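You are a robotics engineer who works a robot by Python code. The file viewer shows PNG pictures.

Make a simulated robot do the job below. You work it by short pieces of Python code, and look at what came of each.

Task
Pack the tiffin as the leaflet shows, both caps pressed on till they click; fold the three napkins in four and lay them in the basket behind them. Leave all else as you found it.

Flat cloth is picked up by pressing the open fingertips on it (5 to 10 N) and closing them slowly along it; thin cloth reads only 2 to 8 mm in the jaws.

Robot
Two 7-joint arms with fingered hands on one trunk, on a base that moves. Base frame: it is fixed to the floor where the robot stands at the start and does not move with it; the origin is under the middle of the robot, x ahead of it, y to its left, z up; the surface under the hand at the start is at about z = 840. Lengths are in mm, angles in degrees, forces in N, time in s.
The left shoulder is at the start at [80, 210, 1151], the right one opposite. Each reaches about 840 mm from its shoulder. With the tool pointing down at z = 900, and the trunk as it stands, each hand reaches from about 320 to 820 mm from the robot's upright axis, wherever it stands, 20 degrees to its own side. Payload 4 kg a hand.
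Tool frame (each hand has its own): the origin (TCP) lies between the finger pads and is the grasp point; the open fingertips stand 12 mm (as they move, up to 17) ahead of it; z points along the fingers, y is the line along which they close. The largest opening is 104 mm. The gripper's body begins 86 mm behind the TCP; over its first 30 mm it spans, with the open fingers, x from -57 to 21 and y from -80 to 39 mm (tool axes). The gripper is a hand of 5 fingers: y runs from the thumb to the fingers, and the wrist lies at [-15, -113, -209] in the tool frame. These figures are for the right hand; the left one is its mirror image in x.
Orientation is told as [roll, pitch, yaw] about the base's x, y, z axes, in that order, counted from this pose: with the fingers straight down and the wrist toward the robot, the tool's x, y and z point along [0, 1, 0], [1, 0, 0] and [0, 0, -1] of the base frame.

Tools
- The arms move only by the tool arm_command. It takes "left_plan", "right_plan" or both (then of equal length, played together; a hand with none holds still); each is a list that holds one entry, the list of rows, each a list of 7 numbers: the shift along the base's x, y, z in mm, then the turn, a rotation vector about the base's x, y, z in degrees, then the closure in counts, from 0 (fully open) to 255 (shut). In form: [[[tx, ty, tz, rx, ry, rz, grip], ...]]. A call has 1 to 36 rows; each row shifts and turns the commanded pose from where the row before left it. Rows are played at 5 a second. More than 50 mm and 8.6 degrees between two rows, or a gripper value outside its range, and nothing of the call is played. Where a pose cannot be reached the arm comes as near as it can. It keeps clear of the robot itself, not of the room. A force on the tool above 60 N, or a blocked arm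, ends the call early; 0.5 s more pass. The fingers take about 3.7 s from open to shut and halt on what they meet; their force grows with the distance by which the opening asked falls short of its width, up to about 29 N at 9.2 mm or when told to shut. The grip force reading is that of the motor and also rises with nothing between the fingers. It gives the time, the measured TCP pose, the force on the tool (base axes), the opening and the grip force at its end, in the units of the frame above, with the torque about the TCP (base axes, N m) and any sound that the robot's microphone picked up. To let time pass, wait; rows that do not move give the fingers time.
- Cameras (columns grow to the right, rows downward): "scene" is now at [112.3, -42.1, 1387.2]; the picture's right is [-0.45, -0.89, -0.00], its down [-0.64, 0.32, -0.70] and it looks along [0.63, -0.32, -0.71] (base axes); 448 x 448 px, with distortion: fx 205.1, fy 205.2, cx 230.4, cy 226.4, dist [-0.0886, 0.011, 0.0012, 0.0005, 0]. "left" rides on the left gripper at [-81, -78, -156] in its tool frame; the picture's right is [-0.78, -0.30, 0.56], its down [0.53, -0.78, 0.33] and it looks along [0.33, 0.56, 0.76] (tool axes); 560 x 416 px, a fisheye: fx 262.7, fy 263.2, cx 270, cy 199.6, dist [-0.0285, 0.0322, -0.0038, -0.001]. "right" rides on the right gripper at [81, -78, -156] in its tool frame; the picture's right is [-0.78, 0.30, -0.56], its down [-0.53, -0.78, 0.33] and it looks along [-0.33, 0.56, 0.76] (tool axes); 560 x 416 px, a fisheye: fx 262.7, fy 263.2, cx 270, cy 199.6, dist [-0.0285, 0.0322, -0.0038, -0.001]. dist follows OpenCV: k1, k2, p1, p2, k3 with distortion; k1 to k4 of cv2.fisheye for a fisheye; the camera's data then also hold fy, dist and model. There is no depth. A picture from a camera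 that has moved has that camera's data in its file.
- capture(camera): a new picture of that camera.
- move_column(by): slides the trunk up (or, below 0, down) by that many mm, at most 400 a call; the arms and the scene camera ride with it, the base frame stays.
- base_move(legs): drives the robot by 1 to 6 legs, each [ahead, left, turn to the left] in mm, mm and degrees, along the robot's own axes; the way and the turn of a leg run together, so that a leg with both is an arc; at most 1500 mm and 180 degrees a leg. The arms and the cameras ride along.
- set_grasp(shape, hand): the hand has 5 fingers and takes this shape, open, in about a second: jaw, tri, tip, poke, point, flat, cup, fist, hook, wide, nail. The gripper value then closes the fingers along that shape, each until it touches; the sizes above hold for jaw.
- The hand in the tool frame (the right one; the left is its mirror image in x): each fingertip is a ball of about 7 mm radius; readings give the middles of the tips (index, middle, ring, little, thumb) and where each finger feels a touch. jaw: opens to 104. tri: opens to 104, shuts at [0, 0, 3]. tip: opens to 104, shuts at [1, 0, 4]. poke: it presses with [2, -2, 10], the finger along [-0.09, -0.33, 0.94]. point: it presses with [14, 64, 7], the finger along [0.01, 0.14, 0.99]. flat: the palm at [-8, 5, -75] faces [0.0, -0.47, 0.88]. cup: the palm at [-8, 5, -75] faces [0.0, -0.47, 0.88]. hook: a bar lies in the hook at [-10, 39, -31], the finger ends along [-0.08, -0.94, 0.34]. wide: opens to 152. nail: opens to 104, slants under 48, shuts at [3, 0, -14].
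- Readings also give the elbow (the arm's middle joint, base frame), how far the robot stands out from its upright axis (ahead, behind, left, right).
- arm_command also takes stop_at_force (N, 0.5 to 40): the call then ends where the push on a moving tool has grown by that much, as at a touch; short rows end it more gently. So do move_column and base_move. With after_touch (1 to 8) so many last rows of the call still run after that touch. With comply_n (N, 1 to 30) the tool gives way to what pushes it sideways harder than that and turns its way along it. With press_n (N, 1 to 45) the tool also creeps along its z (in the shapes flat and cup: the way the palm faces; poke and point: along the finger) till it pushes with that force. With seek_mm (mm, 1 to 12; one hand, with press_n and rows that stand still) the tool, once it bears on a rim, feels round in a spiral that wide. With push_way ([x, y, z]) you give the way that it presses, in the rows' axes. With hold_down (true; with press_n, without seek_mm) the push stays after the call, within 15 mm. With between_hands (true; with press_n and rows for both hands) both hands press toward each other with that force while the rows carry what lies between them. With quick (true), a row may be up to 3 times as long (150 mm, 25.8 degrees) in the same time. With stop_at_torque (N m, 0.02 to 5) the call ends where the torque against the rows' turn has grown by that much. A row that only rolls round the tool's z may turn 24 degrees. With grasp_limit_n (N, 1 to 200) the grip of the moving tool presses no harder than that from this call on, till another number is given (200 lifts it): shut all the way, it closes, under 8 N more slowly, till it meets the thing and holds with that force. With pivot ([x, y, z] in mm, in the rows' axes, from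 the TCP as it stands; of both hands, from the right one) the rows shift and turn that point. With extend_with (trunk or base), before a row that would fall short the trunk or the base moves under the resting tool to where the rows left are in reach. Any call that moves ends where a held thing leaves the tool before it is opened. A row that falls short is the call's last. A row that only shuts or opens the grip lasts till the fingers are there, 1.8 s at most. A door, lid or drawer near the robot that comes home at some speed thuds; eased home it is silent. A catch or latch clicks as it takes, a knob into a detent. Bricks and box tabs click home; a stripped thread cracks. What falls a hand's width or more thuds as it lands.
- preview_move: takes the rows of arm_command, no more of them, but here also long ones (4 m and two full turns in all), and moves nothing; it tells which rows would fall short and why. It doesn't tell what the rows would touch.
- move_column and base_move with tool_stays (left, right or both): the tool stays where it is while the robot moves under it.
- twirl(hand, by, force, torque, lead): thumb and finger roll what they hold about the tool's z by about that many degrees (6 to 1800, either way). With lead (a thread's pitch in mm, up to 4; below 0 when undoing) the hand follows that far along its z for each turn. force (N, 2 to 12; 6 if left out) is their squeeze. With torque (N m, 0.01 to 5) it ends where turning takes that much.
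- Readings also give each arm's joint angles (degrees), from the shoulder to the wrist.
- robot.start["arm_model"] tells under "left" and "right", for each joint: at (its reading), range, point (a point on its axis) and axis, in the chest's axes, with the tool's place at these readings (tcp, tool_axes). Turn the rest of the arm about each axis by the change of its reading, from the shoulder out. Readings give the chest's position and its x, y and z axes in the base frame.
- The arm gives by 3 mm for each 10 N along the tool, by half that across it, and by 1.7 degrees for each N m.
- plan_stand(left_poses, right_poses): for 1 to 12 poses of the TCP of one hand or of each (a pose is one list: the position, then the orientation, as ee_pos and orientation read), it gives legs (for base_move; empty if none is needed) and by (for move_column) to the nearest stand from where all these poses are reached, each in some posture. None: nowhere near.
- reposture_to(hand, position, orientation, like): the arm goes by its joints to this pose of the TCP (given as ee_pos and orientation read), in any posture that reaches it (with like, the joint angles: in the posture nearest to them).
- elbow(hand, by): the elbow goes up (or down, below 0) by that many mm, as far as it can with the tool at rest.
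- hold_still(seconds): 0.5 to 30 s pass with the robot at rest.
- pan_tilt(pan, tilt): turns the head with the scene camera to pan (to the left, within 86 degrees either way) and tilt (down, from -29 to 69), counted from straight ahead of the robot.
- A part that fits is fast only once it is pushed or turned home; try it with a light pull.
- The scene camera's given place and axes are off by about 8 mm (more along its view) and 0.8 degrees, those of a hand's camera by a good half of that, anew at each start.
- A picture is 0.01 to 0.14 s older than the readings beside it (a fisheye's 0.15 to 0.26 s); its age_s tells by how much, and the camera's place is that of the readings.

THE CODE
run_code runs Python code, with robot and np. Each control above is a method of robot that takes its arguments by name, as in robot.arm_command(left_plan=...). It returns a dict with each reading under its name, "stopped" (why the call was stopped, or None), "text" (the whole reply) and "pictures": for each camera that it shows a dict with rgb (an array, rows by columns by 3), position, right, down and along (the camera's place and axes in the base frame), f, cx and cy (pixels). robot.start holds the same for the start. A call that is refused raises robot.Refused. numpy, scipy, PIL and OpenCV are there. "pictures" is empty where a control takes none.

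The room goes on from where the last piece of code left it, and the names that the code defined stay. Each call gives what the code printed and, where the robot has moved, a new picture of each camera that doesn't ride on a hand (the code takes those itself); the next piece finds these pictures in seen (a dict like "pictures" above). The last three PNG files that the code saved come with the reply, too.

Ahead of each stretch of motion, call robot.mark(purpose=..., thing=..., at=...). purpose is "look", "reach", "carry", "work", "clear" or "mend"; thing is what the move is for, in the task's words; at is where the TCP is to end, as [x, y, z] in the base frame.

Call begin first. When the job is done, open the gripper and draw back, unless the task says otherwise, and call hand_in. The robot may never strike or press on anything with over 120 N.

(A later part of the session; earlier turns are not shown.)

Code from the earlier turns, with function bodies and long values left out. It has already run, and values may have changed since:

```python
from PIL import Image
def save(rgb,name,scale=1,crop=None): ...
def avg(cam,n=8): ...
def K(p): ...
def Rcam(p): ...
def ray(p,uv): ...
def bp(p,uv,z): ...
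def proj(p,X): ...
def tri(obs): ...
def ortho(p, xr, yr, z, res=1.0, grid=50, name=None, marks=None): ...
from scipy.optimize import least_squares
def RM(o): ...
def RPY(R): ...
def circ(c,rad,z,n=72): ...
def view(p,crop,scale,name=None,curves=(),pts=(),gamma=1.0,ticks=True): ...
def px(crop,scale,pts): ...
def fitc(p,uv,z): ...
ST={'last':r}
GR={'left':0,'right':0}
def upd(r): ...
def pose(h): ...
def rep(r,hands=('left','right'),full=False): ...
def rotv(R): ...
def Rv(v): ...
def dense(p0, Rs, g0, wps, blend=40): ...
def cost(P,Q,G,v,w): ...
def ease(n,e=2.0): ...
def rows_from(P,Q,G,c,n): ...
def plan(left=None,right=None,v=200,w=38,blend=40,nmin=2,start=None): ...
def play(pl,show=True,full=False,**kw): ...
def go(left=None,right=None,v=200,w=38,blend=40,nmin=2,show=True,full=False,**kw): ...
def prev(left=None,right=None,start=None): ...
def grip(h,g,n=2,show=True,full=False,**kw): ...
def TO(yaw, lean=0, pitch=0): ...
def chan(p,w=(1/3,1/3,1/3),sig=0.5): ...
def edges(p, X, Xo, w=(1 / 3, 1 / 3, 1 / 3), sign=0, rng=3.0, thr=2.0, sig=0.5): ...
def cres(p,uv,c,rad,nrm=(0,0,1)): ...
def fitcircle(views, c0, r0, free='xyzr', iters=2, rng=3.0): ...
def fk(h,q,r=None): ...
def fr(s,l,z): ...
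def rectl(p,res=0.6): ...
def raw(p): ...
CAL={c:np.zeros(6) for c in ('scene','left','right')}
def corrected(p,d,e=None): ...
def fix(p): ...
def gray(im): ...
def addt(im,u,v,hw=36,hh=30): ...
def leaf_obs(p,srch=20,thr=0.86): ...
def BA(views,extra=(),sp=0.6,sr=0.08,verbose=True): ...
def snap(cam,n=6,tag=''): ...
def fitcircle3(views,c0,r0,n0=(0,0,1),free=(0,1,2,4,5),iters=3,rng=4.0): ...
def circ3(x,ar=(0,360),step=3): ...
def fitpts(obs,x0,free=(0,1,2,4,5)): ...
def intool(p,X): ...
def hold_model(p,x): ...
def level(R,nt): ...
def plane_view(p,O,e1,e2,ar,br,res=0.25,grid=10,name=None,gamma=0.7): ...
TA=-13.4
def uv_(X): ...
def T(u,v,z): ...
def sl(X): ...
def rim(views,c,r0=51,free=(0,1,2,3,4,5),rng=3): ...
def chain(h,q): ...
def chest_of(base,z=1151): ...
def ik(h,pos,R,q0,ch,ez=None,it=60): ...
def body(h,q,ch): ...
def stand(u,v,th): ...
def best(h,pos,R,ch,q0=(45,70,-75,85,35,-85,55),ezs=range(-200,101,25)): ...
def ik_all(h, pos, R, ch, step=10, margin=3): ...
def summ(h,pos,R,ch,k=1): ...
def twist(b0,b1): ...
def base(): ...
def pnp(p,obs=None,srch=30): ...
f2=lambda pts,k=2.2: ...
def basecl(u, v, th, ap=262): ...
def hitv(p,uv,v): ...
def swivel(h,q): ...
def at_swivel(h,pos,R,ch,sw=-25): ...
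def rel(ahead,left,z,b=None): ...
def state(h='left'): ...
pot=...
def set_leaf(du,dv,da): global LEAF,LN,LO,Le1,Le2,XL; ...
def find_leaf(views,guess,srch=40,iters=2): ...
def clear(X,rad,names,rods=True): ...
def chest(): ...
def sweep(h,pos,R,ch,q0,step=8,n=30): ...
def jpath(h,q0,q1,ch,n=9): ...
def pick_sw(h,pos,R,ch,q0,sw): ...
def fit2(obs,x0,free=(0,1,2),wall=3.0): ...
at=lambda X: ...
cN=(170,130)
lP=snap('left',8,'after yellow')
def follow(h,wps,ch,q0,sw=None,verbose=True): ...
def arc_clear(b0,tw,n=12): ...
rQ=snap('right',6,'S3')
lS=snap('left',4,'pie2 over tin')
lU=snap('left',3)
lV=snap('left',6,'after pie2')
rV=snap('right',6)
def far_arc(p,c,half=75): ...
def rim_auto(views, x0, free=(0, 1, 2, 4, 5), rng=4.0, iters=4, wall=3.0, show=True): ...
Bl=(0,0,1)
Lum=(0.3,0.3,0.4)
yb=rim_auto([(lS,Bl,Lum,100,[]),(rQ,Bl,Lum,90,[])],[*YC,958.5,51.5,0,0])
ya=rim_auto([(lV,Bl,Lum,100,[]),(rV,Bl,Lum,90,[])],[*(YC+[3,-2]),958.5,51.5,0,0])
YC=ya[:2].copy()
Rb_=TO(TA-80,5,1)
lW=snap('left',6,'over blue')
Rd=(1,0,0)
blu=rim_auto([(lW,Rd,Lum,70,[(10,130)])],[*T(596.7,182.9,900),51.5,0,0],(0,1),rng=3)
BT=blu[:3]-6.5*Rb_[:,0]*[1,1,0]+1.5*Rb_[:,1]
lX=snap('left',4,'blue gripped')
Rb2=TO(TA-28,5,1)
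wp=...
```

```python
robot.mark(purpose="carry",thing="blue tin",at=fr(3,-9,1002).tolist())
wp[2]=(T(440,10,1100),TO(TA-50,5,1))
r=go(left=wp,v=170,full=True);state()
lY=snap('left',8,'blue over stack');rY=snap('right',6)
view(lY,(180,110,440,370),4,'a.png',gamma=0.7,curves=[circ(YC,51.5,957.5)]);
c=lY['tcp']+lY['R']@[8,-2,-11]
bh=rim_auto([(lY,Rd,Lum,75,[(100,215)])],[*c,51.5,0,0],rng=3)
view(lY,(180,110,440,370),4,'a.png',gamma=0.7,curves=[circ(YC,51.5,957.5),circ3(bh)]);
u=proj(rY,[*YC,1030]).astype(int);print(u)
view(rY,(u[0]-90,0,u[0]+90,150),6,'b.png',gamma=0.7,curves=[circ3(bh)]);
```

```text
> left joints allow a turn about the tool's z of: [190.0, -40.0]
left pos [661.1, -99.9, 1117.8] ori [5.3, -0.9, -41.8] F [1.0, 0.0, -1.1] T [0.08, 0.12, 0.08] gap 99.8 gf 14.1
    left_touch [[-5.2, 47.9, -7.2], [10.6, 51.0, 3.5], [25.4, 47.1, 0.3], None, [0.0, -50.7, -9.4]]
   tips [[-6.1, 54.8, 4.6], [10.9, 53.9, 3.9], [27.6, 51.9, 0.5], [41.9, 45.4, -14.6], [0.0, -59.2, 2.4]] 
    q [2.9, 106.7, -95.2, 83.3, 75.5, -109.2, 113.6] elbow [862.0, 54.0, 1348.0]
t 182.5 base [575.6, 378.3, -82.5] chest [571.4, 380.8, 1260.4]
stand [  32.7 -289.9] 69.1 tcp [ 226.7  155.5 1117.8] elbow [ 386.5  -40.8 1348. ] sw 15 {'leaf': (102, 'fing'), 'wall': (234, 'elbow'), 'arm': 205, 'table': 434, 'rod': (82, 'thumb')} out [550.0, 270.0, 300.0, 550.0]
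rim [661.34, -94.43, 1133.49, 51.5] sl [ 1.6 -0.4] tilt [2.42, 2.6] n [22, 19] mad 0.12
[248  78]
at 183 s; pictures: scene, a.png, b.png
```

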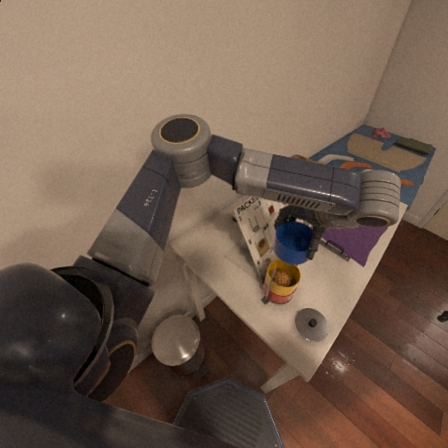

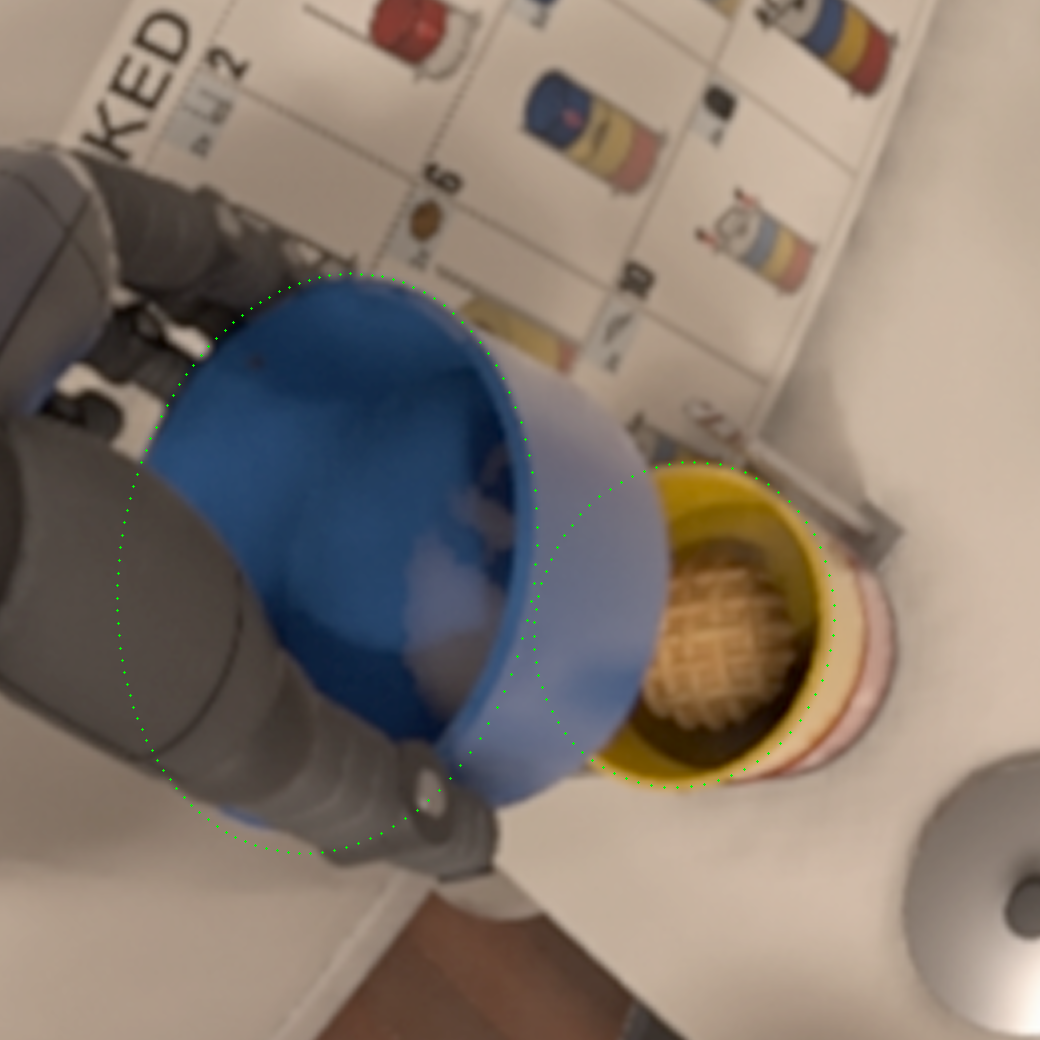

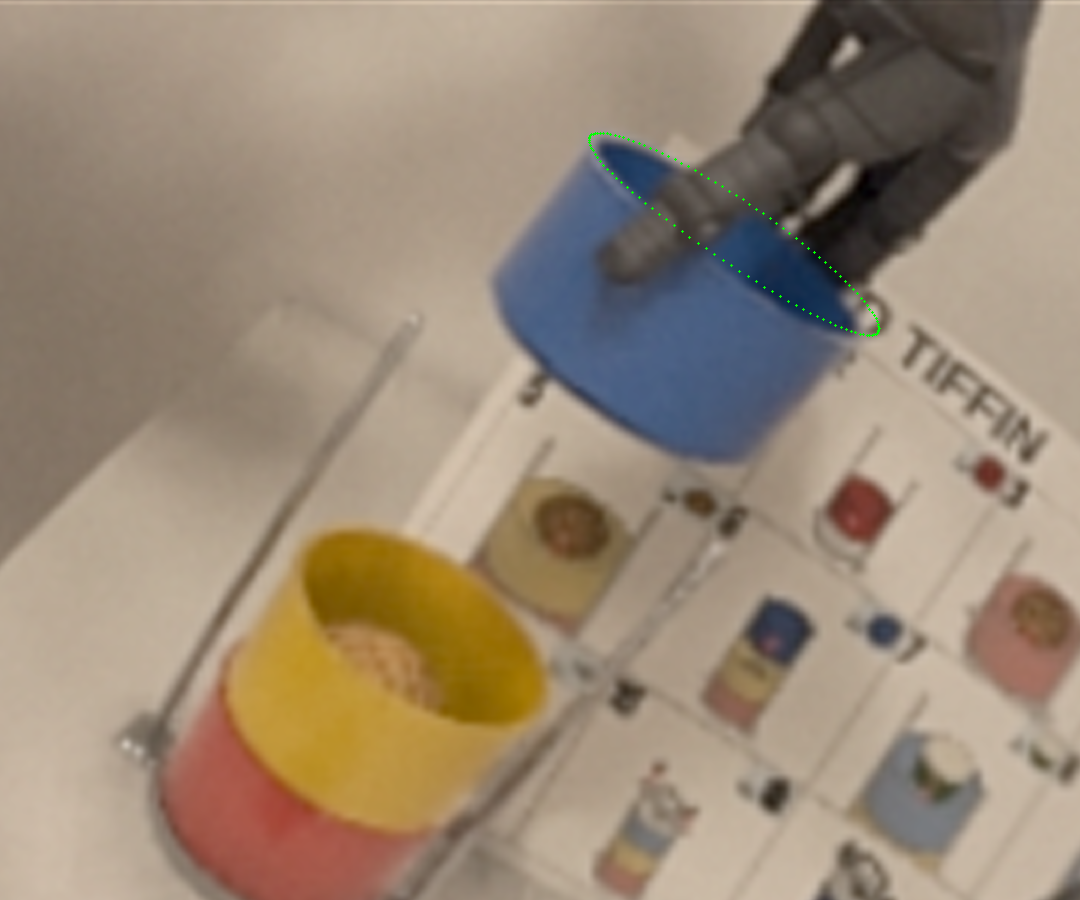

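```python
cY=(180,110);cYr=(u[0]-90,0)
ub=px(cY,4,[(142,462),(175,392),(340,275),(420,290),(480,345),(520,420),(538,530),(525,630),(490,715),(225,813),(262,829)])
bh1=fit2([(lY,ub,0)],[*c,51.5,0,0],(0,1,2,4,5));print(intool(lY,bh1[:3]))
def pxres(p,uv,x):
    U=proj(p,circ3(x,step=0.5));return np.min(np.linalg.norm(U[None]-np.array(uv)[:,None],axis=2),1)
rt=px(cYr,6,[(589,152),(606,136),(650,150),(810,245),(855,300),(858,330),(800,322),(735,277),(640,213)])
rb=px(cYr,6,[(493,290),(515,340),(600,408),(680,452),(728,461)])
def f(v):
    x=np.r_[v[:3],51.5,v[3:5]];n=np.array([x[4],x[5],1]);xs=np.r_[x[:3]-53.5*n/np.linalg.norm(n),51.5,x[4:]]
    q=corrected(rY,CAL['right'],np.r_[v[5:8],0,0,0])
    return np.r_[cres(lY,ub,x[:3],51.5,n)*1.5,pxres(q,rt,x),pxres(q,rb,xs),v[5:8]/4]
s_=least_squares(f,np.r_[bh1[:3],bh1[4:],0,0,0],x_scale=[1,1,1,.02,.02,1,1,1],diff_step=None);v=s_.x
bh=np.r_[v[:3],51.5,v[3:5]];print(bh[:3],sl(bh[:2]),np.degrees(bh[4:]),v[5:],np.round(s_.fun,1))
rl=tri([(rY,px(cYr,6,(411,320))),(lP,f2((432,285)))]);print('rod L',sl(rl[0][:2]),rl)
rr_=tri([(rY,px(cYr,6,(718,545))),(lY,px(cY,4,(695,410))),(lU,px((160,110),4,(100,35)))]);print('rod R',sl(rr_[0][:2]),rr_)
view(rY,(u[0]-30,0,u[0]+80,100),8,'b.png',gamma=0.7,curves=[circ3(bh),circ3(bh-[bh[4]*53.5,bh[5]*53.5,53.5,0,0,0])]);
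```

```text
rim [664.95, -95.03, 1129.03, 51.5] sl [5.2 0.2] tilt [0.85, 3.17] rms 0.13
[  7.2  -0.2 -10.6]
[ 664.9  -95.  1129. ] [5.2 0.2] [0.8 3.3] [-2.2  0.4 -1.9] [ 0.1 -0.3 -0.   0.4 -0.3 -0.   0.1  0.1 -0.1  0.3 -0.2  0.5  0.1  0.2  0.6  0.6  1.   1.   0.3  0.3  0.7  0.4  0.1  0.3  0.7 -0.5  0.1 -0.5]
rod L [-11.9  58.5] (array([ 668.1,  -34.3, 1051.1]), [array([0. , 0.7]), array([-1.4,  0.2])])
rod R [ -0.5 -61.1] (array([ 639.4, -151. , 1047.7]), [array([-0.3,  0.7]), array([-0.1, -0.4]), array([-3.1,  0.1])])
at 183 s; pictures: b.png
```

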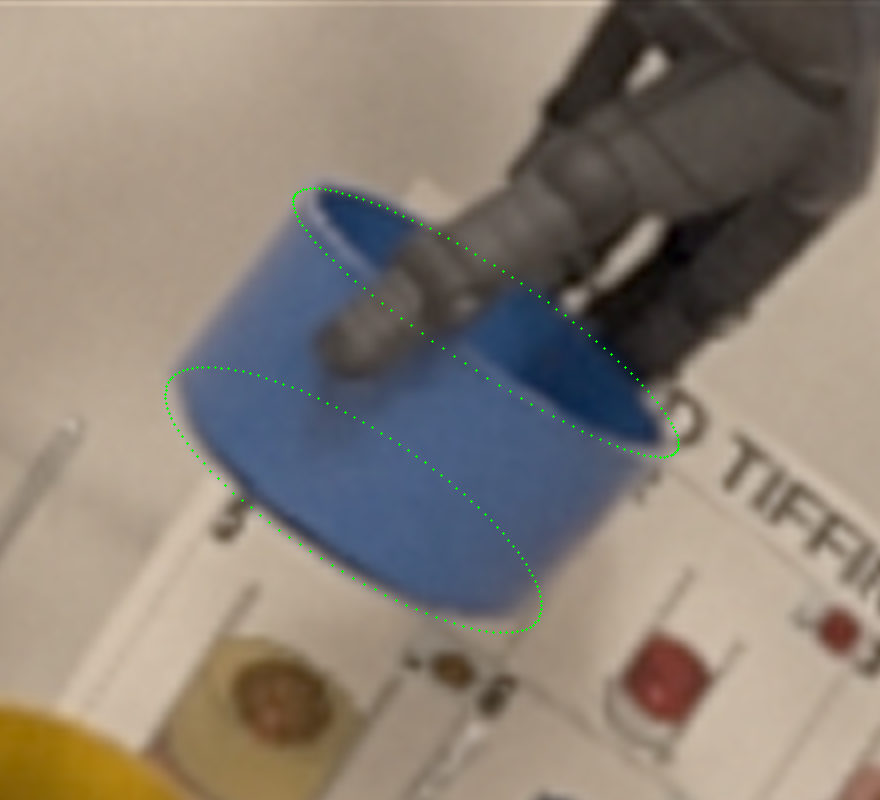

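```python
ct,nt=hold_model(lY,bh);Rl=level(lY['R'],nt);print(RPY(Rl))
at=lambda X:np.array(X)-Rl@ct
r=go(left=[(at(fr(4,-1,1120)),Rl),(at(fr(4,-1.2,1090)),),(at(fr(4,-2.2,1025)),)],v=70,w=15,blend=3,full=True);state()
lZ=snap('left',6,'blue over yellow');rZ=snap('right',6)
c=lZ['tcp']+lZ['R']@ct;print(c,sl(c[:2]))
view(lZ,(170,130,400,350),5,'a.png',gamma=0.7,curves=[circ(c,51.5,c[2]),circ(YC,51.5,957.5)])
view(rZ,(u[0]-80,50,u[0]+40,170),8,'b.png',gamma=0.7);
```

```text
[  8.3   0.7 -41.8]
  > left joints allow a turn about the tool's z of: [200.0, -70.0]
left pos [660.0, -101.0, 1012.9] ori [8.3, 0.5, -41.7] F [-0.3, 0.0, -1.1] T [0.01, -0.05, 0.18] gap 100.1 gf 13.6
    left_touch [[-4.1, 48.3, -8.0], [10.8, 49.6, 3.7], [25.6, 47.3, 0.6], None, [0.1, -50.4, -10.0]]
   tips [[-6.3, 56.1, 4.5], [10.9, 53.9, 3.9], [27.6, 51.9, 0.5], [41.9, 45.4, -14.6], [0.0, -59.2, 2.4]] 
    q [-0.5, 98.1, -107.4, 80.8, 73.1, -99.2, 118.1] elbow [846.0, 41.0, 1309.0]
t 184.9 base [575.6, 378.3, -82.5] chest [571.3, 380.7, 1260.8]
stand [  32.7 -289.9] 69.1 tcp [ 225.9  156.8 1012.9] elbow [ 373.9  -24.4 1309. ] sw 19 {'leaf': (52, 'fing'), 'wall': (244, 'elbow'), 'arm': 168, 'table': 339, 'rod': (37, 'fing')} out [550.0, 270.0, 290.0, 550.0]
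[ 663.6  -96.7 1024.4] [ 4.5 -1.8]
at 185 s; pictures: scene, a.png, b.png
```

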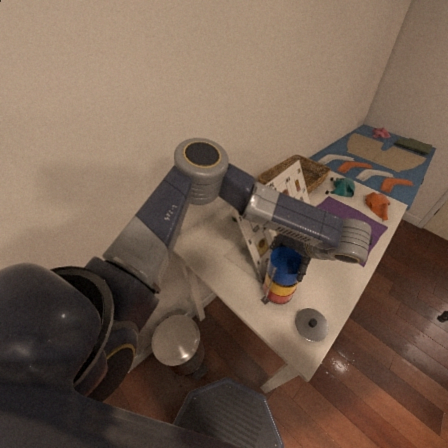

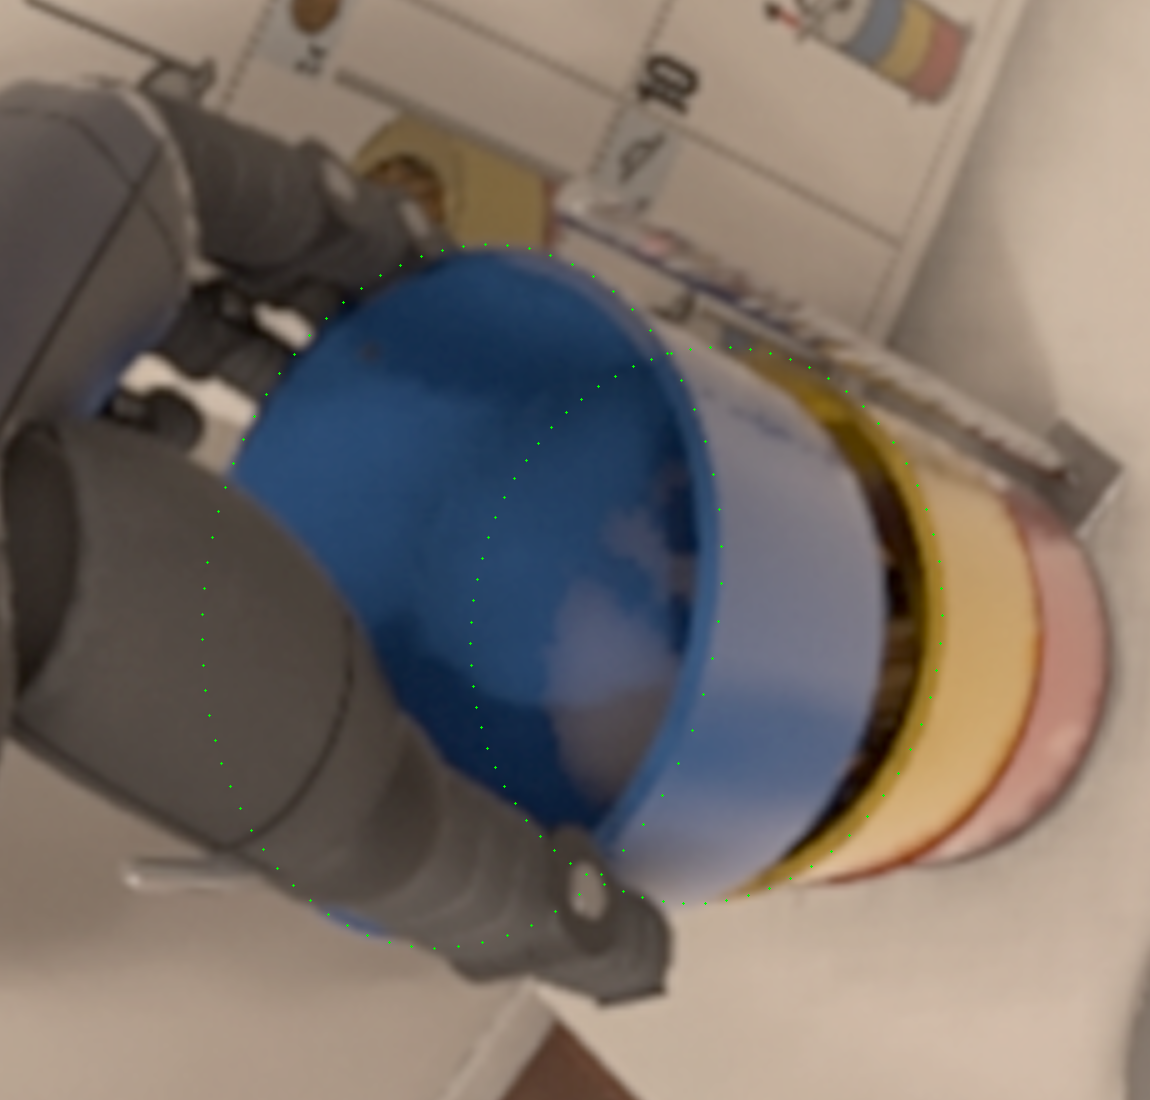

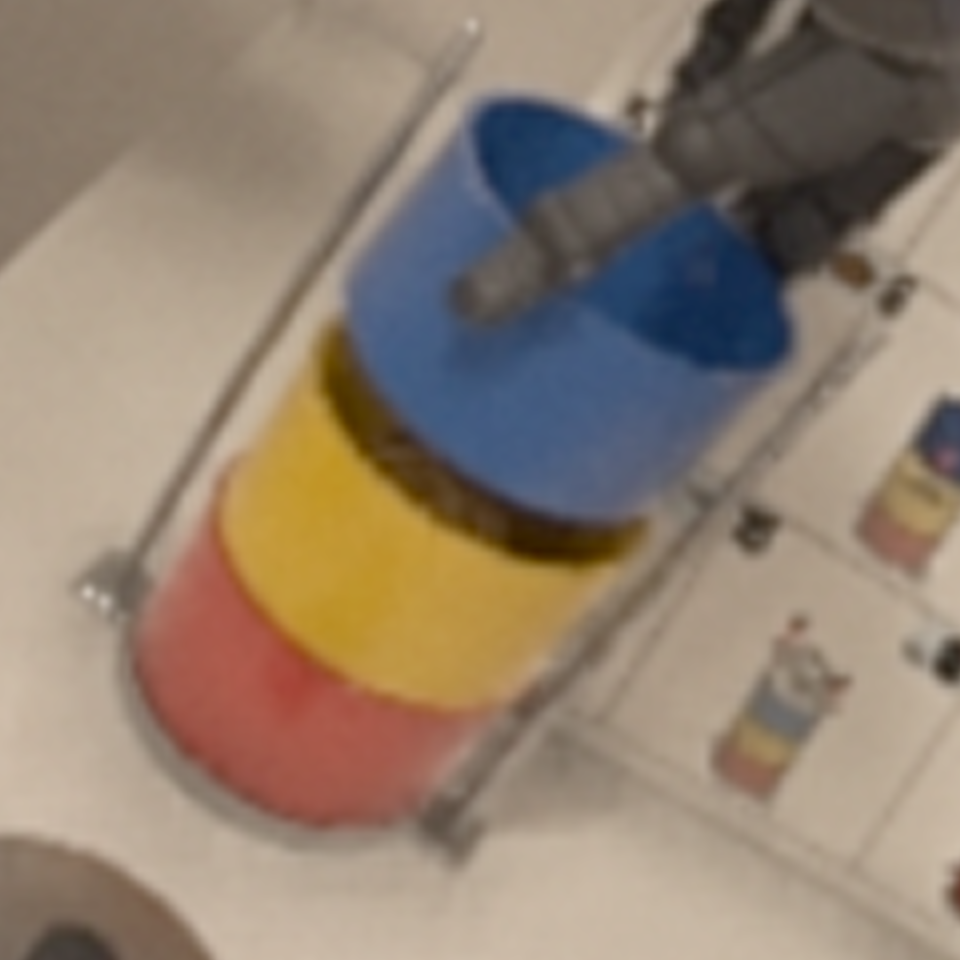

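```python
sh=px(cN,5,[(790,393),(835,445),(872,520),(886,610),(872,710),(830,800),(780,860),(720,897)])
b_=fit2([(lZ,sh,0)],[*YC,c[2]-53.5,50.5,0,0],(0,1))
d=(fr(4.2,-2.8,0)-[*b_[:2],0]);print(d)
d=np.clip(d,-2.5,2.5)*0.7
rows=[[d[0],d[1],-2,0,0,0,255]]+[[0,0,-2.2,0,0,0,255]]*7
r=play({'left':rows},stop_at_force=5,full=True)
lZ2=snap('left',4,'blue seated');rZ2=snap('right',6)
c=lZ2['tcp']+lZ2['R']@ct;print(c,sl(c[:2]))
view(lZ2,(170,130,400,350),5,'a.png',gamma=0.7)
view(rZ2,(u[0]-80,50,u[0]+40,170),8,'b.png',gamma=0.7);
```

```text
rim [665.08, -94.96, 970.93, 50.5] sl [5.3 0.3] tilt [0.0, 0.0] rms 0.12
[-2.  -2.6  0. ]
STOPPED: stopped in row 8 (left hand): the force on the tool changed by as much as was asked; the commanded pose now lies on the row's line, as far along as the tool got
  > left joints allow a turn about the tool's z of: [200.0, -80.0]
  > stopped in row 8 (left hand): the force on the tool changed by as much as was asked; the commanded pose now lies on the row's line, as far along as the tool got
left pos [658.3, -103.2, 999.1] ori [8.2, 0.2, -41.6] F [0.6, -0.5, 0.5] T [-0.08, 0.08, 0.04] gap 100.7 gf 14.6
    left_touch [[-6.5, 48.1, -7.6], [10.9, 50.4, 3.9], [25.9, 47.4, 1.8], None, [0.3, -51.8, -9.0]]
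   tips [[-6.3, 56.1, 4.5], [10.9, 53.9, 3.9], [28.2, 50.9, 1.2], [41.9, 45.4, -14.6], [-0.2, -59.7, 1.2]] 
    q [-1.2, 96.2, -108.3, 79.6, 71.5, -98.4, 118.8] elbow [843.0, 38.0, 1299.0]
t 187.2 base [575.6, 378.3, -82.5] chest [571.2, 380.9, 1260.7]
[ 661.9  -98.9 1010.6] [ 3.6 -4.4]
at 187 s; pictures: scene, a.png, b.png
```

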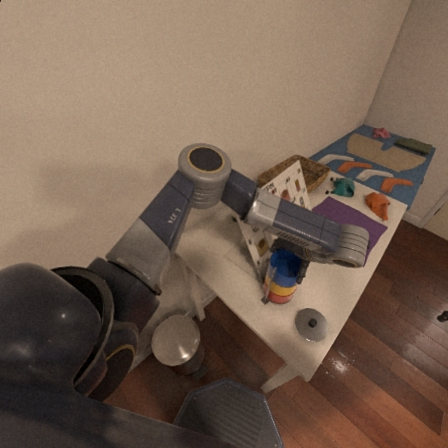

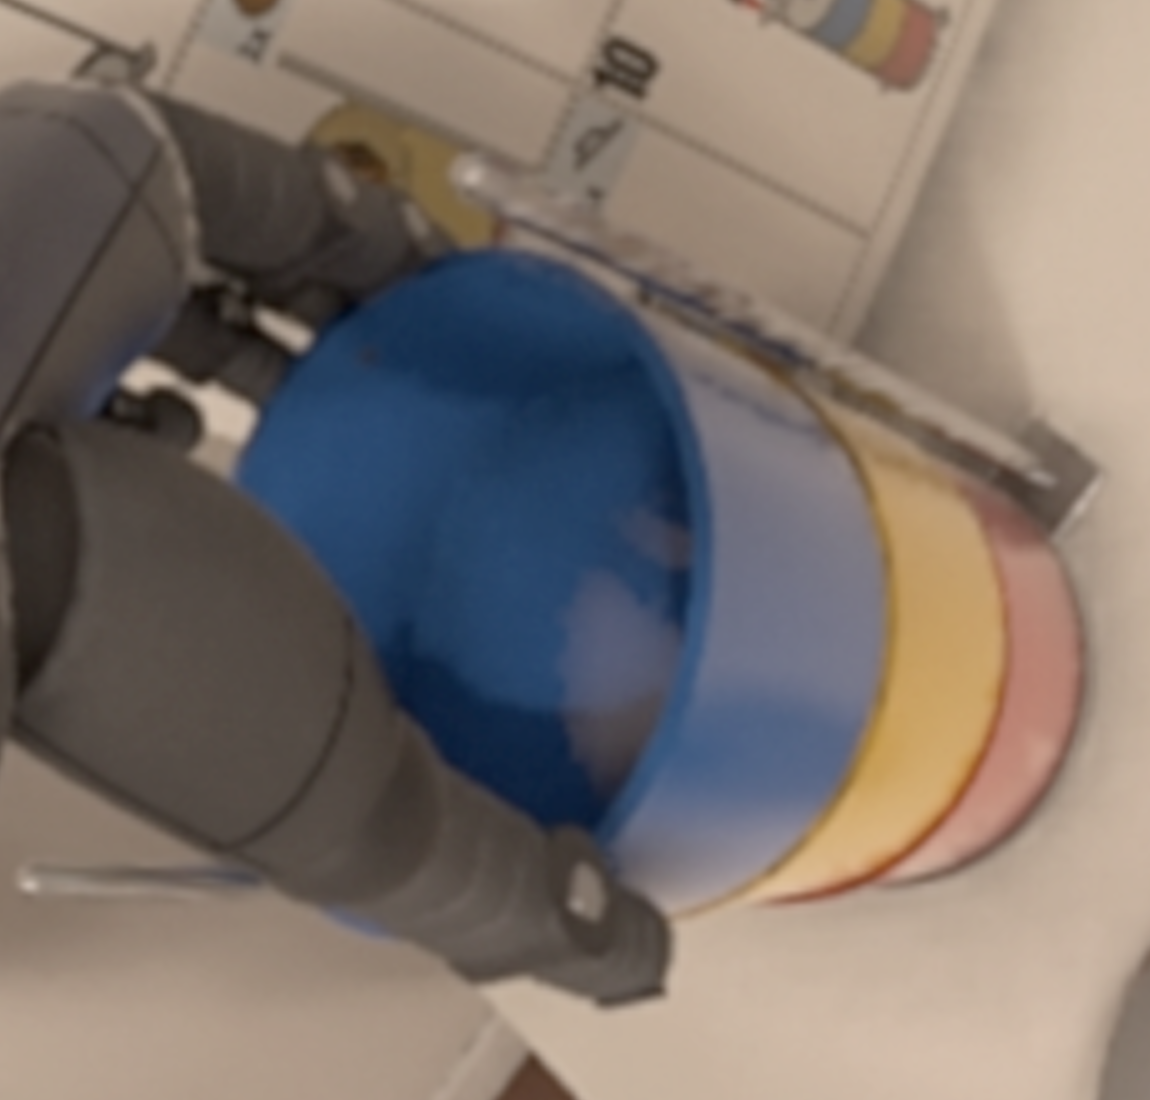

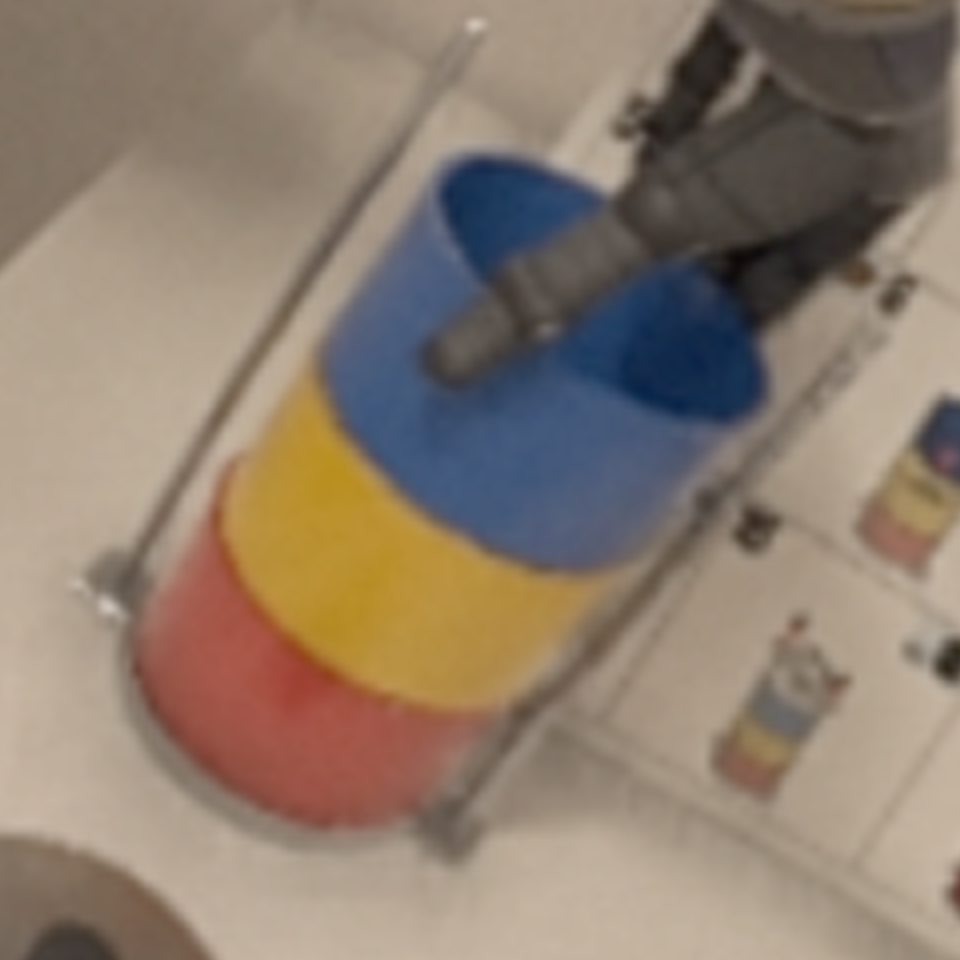

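```python
robot.mark(purpose="clear",thing="blue tin",at=[*YC,1085])
r=grip('left',52,n=1,show=False);print(r['left_finger_gap'],r.get('left_touch'))
p,R=pose('left')
r=go(left=[(p+[0,0,88],R)],v=140,show=False)
r=upd(robot.set_grasp(shape='tip',hand='left'));GR['left']=0
lA1=snap('left',6,'after blue');rA1=snap('right',6)
bb=rim_auto([(lA1,Rd,Lum,90,[(130,200)]),(rA1,Rd,Lum,80,[])],[*YC,1011,51.5,0,0])
view(lA1,(230,130,440,340),5,'a.png',gamma=0.7,curves=[circ3(bb)])
for yaw,ln,pit in ((80,3,2),(70,0,2),(70,5,2),(75,3,4)):
    print(yaw,ln,pit);follow('left',[(T(575,200,930),TO(TA-yaw,ln,pit)),(T(578,300,910),TO(TA-yaw,ln,pit)),(T(578,302,878),TO(TA-yaw,ln,pit))],chest(),(51.8,78.1,-97.9,62.2,75.4,-39.6,3.6),0)
```

```text
117.6 None
rim [660.13, -96.93, 1011.19, 51.5] sl [ 1.3 -3.2] tilt [1.01, 0.8] n [58, 10, 51, 57] mad 0.35
80 3 2
  [575. 200. 930.] sw -1 range -77 54 [ 49.  77. -97.  60.  76. -39.   4.] {'leaf': (23, 'cam'), 'wall': (42, 'fing'), 'arm': 100, 'table': 251, 'rod': (213, 'cam')}
  [578. 300. 910.] sw -1 range -87 54 [ 22.  76. -92.  20.  96. -38. -19.] {'leaf': (24, 'cam'), 'wall': (39, 'fing'), 'arm': 73, 'table': 231, 'rod': (223, 'cam')}
  [578. 302. 878.] sw 2 range -84 54 [ 17.  73. -93.   9. 106. -35. -28.] {'leaf': (38, 'cam'), 'wall': (39, 'fing'), 'arm': 58, 'table': 199, 'rod': (222, 'cam')}
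70 0 2
  [575. 200. 930.] sw 1 range -77 53 [ 49.  78. -98.  62.  69. -40.  21.] {'leaf': (17, 'cam'), 'wall': (32, 'fing'), 'arm': 90, 'table': 250, 'rod': (214, 'cam')}
  [578. 300. 910.] sw 2 range -85 54 [ 23.  76. -95.  23.  89. -36.  -0.] {'leaf': (17, 'cam'), 'wall': (29, 'fing'), 'arm': 67, 'table': 230, 'rod': (223, 'cam')}
  [578. 302. 878.] sw -1 range -82 53 [ 18.  73. -92.  14.  92. -34.  -8.] {'leaf': (33, 'cam'), 'wall': (29, 'fing'), 'arm': 55, 'table': 198, 'rod': (221, 'cam')}
70 5 2
  [575. 200. 930.] sw -3 range -75 54 [ 48.  76. -96.  64.  59. -44.  25.] {'leaf': (8, 'cam'), 'wall': (33, 'fing'), 'arm': 72, 'table': 251, 'rod': (201, 'cam')}
  [578. 300. 910.] sw 1 range -87 54 [ 22.  76. -94.  26.  78. -37.   7.] {'leaf': (9, 'cam'), 'wall': (30, 'fing'), 'arm': 54, 'table': 231, 'rod': (209, 'cam')}
  [578. 302. 878.] sw -1 range -83 53 [ 18.  73. -92.  18.  80. -34.   1.] {'leaf': (25, 'cam'), 'wall': (30, 'fing'), 'arm': 45, 'table': 199, 'rod': (209, 'cam')}
75 3 4
  [575. 200. 930.] sw 1 range -76 53 [ 50.  78. -99.  64.  68. -37.  17.] {'leaf': (18, 'cam'), 'wall': (37, 'fing'), 'arm': 89, 'table': 246, 'rod': (206, 'cam')}
  [578. 300. 910.] sw 2 range -85 53 [ 25.  76. -96.  26.  89. -34.  -4.] {'leaf': (19, 'cam'), 'wall': (34, 'fing'), 'arm': 68, 'table': 226, 'rod': (216, 'cam')}
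  [578. 302. 878.] sw 0 range -81 52 [ 21.  72. -93.  19.  92. -31. -11.] {'leaf': (33, 'cam'), 'wall': (34, 'fing'), 'arm': 60, 'table': 194, 'rod': (215, 'cam')}
at 197 s; pictures: scene, a.png
```

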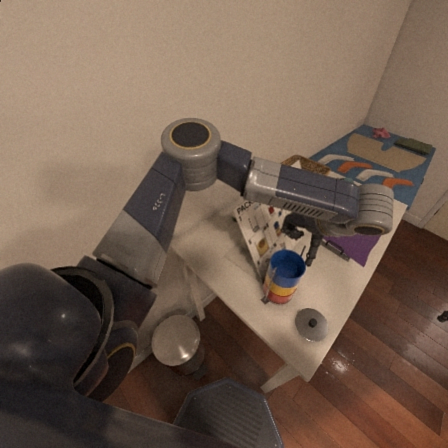

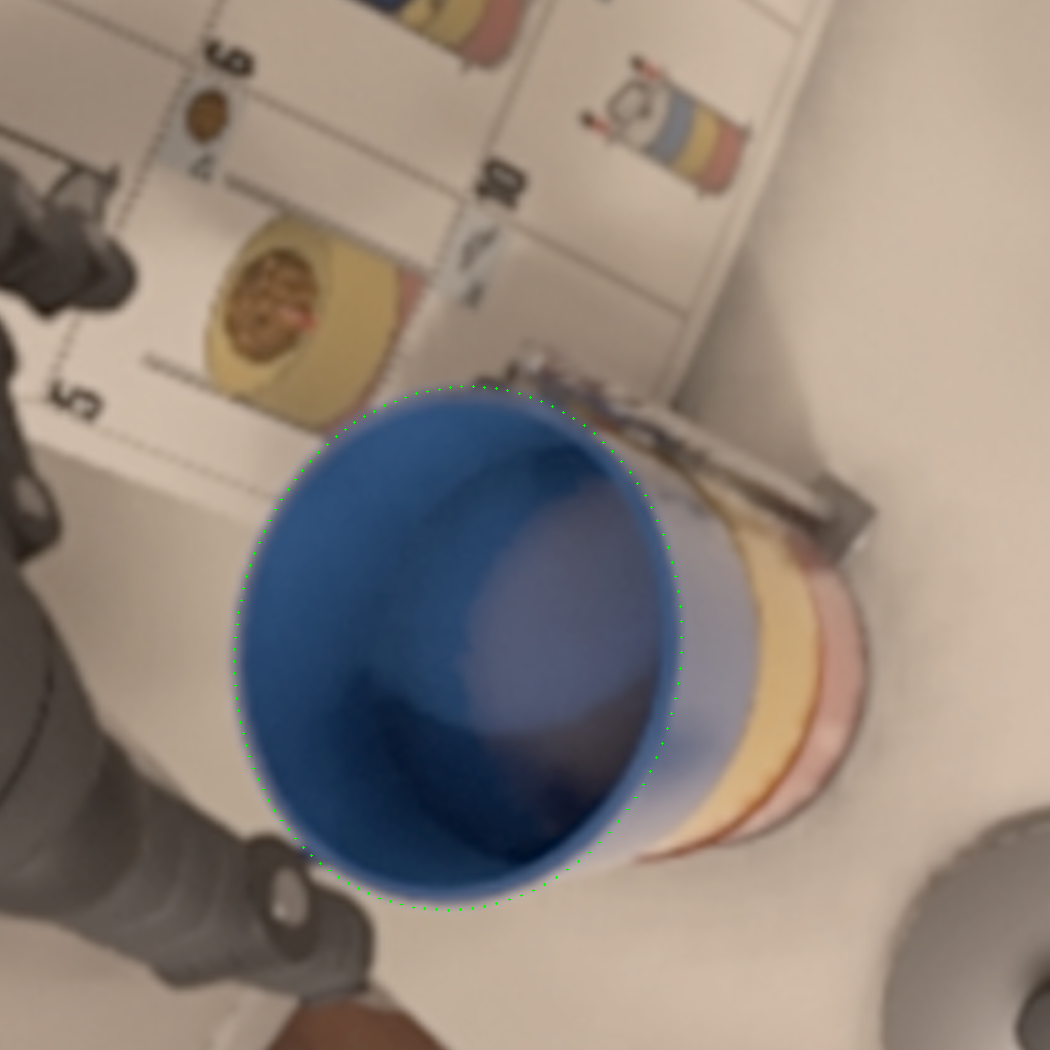

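```python
BC=bb[:2].copy()
Rg=TO(TA-76,2,4)
robot.mark(purpose="reach",thing="green pot",at=T(578,302,878).tolist())
wp=[(T(290,45,1088),TO(TA-32,5,0),15),(T(440,0,1070),TO(TA-50,3,0),30),(T(580,80,950),TO(TA-74,2,3),50),(T(584,190,905),Rg,60),(T(579,296,903),Rg,60)]
prev(left=wp+[(T(578,302,878),Rg)])
r=go(left=wp[:4],v=180,show=False);state()
assert clear(*body('left',r['left_joint angles'],chest()))['arm']>60 and swivel('left',r['left_joint angles'])>-60
r=go(left=wp[4:],v=110,full=True);state()
lB1=snap('left',10,'over pot')
view(lB1,(220,170,380,340),6,'a.png',gamma=0.6,curves=[circ3(pot)]);
```

```text
every row is in reach
left fingertips at the last pose, as now bent (base frame): [[969.0, -381.0, 878.0], [976.0, -317.0, 924.0], [992.0, -313.0, 933.0], [1003.0, -312.0, 939.0], [968.0, -265.0, 873.0]]
stand [  32.7 -289.9] 69.1 tcp [584.8 189.4 904. ] elbow [ 537.9 -224.9 1193. ] sw 3 {'leaf': (44, 'cam'), 'wall': (27, 'fing'), 'arm': 108, 'table': 222, 'rod': (216, 'cam')} out [710.0, 270.0, 510.0, 550.0]
  > left joints allow a turn about the tool's z of: [0.0, 0.0]
left pos [970.3, -318.5, 903.5] ori [2.0, -3.9, -89.7] F [0.8, 0.9, 1.0] T [0.03, 0.25, 0.04] gap 79.7 gf 0.0
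   tips [[0.2, 46.7, 4.2], [8.6, -4.0, -47.7], [24.7, -6.2, -56.3], [36.8, -7.8, -62.4], [0.3, -48.3, 3.0]] 
    q [26.5, 74.2, -91.3, 27.5, 86.9, -34.4, -7.8] elbow [969.0, 104.0, 1180.0]
t 203.0 base [575.6, 378.3, -82.5] chest [572.3, 380.4, 1260.8]
stand [  32.7 -289.9] 69.1 tcp [578.1 296.5 903.5] elbow [ 479.  -114.2 1180. ] sw -3 {'leaf': (26, 'cam'), 'wall': (34, 'fing'), 'arm': 74, 'table': 221, 'rod': (220, 'cam')} out [800.0, 270.0, 420.0, 550.0]
at 203 s; pictures: scene, a.png
```

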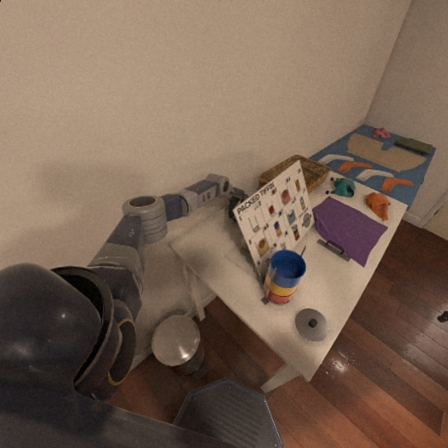

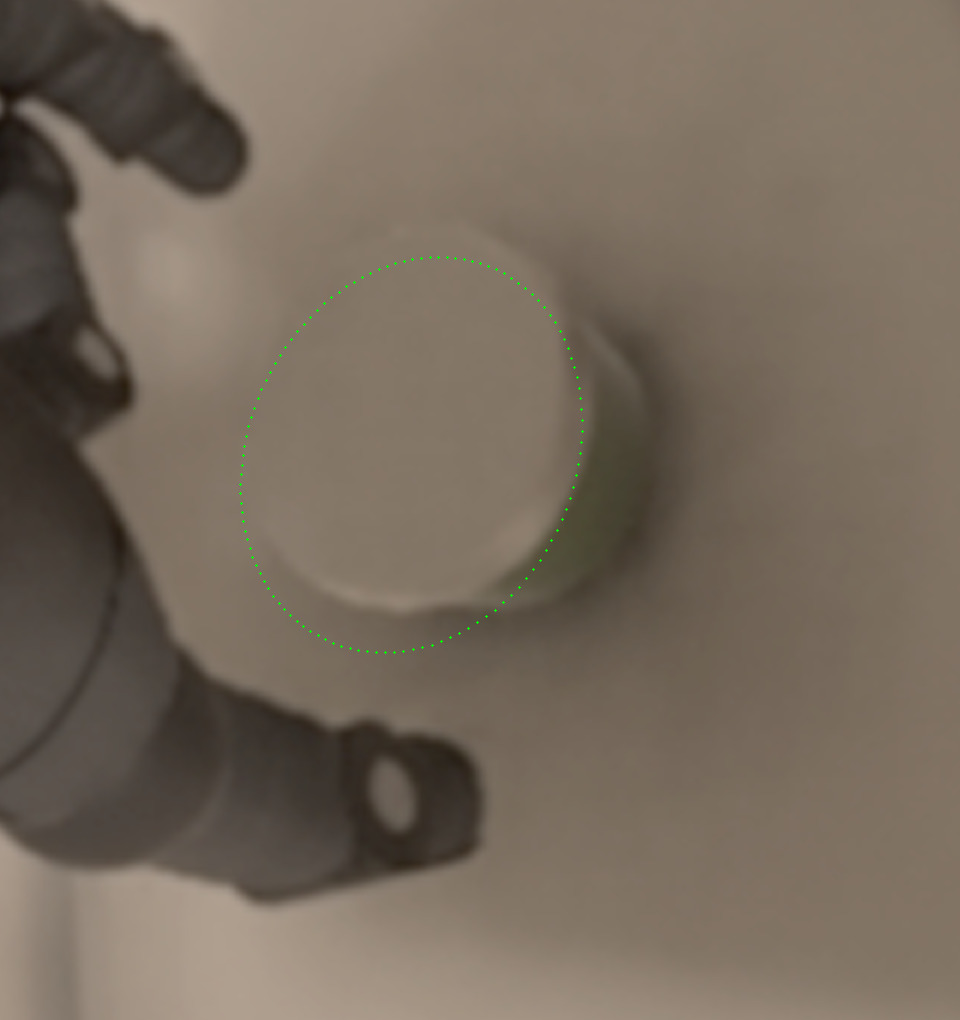

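```python
def stretch(im):
    g=im.astype(float);lo,hi=np.percentile(g,[8,97]);return np.clip((g-lo)/(hi-lo)*255,0,255).astype(np.uint8)
ims=[];crops=[]
for p in (lB1,lX,lW):
    c=proj(p,[*pot[:2],868]).astype(int);cr_=(c[0]-45,c[1]-45,c[0]+45,c[1]+45);crops.append(cr_)
    ims.append(stretch(view(p,cr_,5.5)))
Image.fromarray(np.hstack(ims)).save('a.png');print(crops,ims[0].shape)
```

```text
[(np.int64(248), np.int64(203), np.int64(338), np.int64(293)), (np.int64(231), np.int64(90), np.int64(321), np.int64(180)), (np.int64(251), np.int64(104), np.int64(341), np.int64(194))] (495, 495, 3)
at 203 s; pictures: a.png
```

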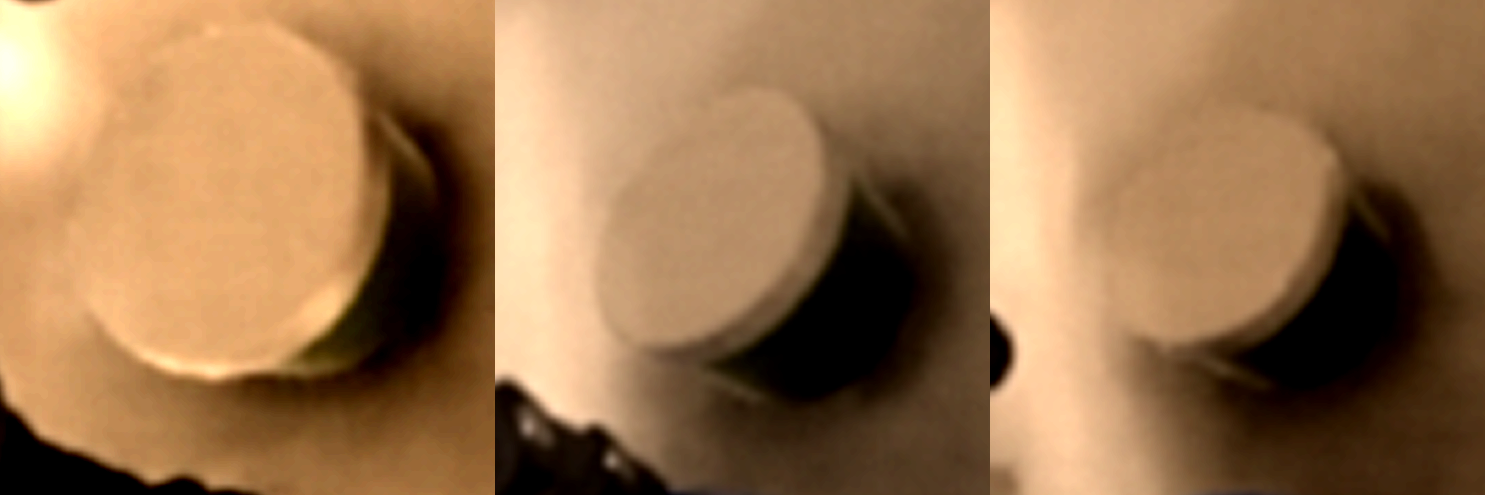

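```python
t1=px(crops[0],5.5,[(240,20),(310,45),(352,105),(362,180),(348,250),(100,325),(150,362),(70,235),(120,110),(170,50)])
t2=px(crops[1],5.5,np.array([(755,88),(800,102),(824,150),(815,215),(770,285),(700,338),(650,347),(612,320),(597,255),(615,190)])-[495,0])
t3=px(crops[2],5.5,np.array([(1240,103),(1300,125),(1322,175),(1305,255),(1250,320),(1180,345),(1125,325),(1098,230)])-[990,0])
pot=fitpts([(lB1,t1),(lX,t2),(lW,t3)],[*pot[:2],877,28,0,0],(0,1,2,3));print(uv_(pot[:3]))
b1_=px(crops[0],5.5,[(385,150),(386,215),(365,280),(330,335),(295,360)]);b2_=px(crops[1],5.5,np.array([(852,190),(832,255),(785,318),(725,358)])-[495,0])
sk=fitpts([(lB1,b1_),(lX,b2_)],[*pot[:2],870,pot[3],0,0],(2,))
zt=pot[2]
tg=np.array([pot[0],pot[1],zt-0.5])-Rg@[0,0,0]-[4*Rg[0,2],4*Rg[1,2],0]
prev(left=[(tg,Rg)]);print(uv_(tg))
```

```text
pts circle [970.76, -332.58, 873.54, 27.7] tilt [0.0, 0.0] rms 0.87
[581.8 310.1 873.5]
pts circle [970.76, -332.58, 866.07, 27.7] tilt [0.0, 0.0] rms 0.31
every row is in reach
left fingertips at the last pose, as now bent (base frame): [[971.0, -380.0, 873.0], [978.0, -325.0, 920.0], [993.0, -321.0, 929.0], [1005.0, -319.0, 936.0], [970.0, -285.0, 866.0]]
[581.6 309.8 873. ]
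at 203 s; pictures: scene
```

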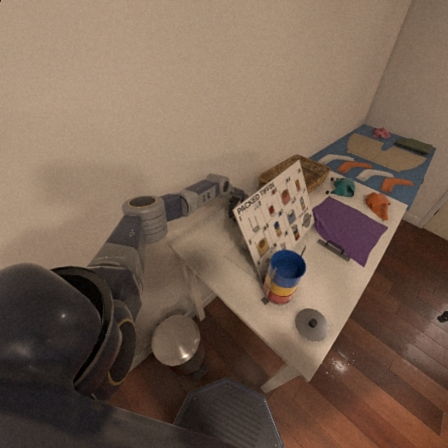

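```python
tg[2]=872.5
r=go(left=[([tg[0],tg[1],895],Rg),(tg,Rg)],v=50,blend=5,full=True);state()
r=grip('left',255,n=1,grasp_limit_n=6,full=True)
if r['left_gripper_force']<4: r=grip('left',255,n=1,full=True)
lC1=snap('left',4,'pot gripped')
Image.fromarray(stretch(view(lC1,(200,170,360,340),6,gamma=0.6))).save('a.png')
```

```text
> left joints allow a turn about the tool's z of: [0.0, 0.0]
left pos [970.1, -332.5, 873.1] ori [2.2, -4.3, -89.2] F [1.5, 1.3, 1.1] T [-0.07, 0.17, -0.07] gap 79.7 gf 0.0
   tips [[0.2, 46.7, 4.2], [8.6, -4.0, -47.7], [24.7, -6.2, -56.3], [36.8, -7.8, -62.4], [0.3, -48.3, 3.0]] 
    q [17.4, 71.1, -83.9, 11.1, 92.6, -32.1, -21.2] elbow [928.0, 84.0, 1162.0]
t 205.3 base [575.6, 378.3, -82.5] chest [572.5, 380.6, 1260.8]
stand [  32.7 -289.9] 69.1 tcp [581.2 310.2 873.1] elbow [ 443.7  -85.2 1162. ] sw -8 {'leaf': (39, 'cam'), 'wall': (31, 'fing'), 'arm': 57, 'table': 190, 'rod': (222, 'cam')} out [820.0, 270.0, 380.0, 550.0]
  > left joints allow a turn about the tool's z of: [0.0, 0.0]
left pos [970.2, -332.5, 872.9] ori [2.2, -4.3, -89.2] F [1.6, 1.4, 0.9] T [-0.07, 0.18, -0.07] gap 50.3 gf 6.2
    left_mean force [1.61, 1.33, 0.93]
    left_touch [[0.4, 26.6, 5.0], None, None, None, [-0.5, -26.3, 2.4]]
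   tips [[-0.2, 32.3, 4.7], [8.5, -4.4, -50.9], [25.7, -6.9, -59.9], [35.8, -8.5, -66.1], [0.0, -32.4, 3.0]] 
    q [17.4, 71.1, -83.9, 11.1, 92.6, -32.1, -21.2] elbow [928.0, 84.0, 1162.0]
t 207.2 base [575.6, 378.3, -82.5] chest [572.4, 380.4, 1260.8]
at 207 s; pictures: scene, a.png
```

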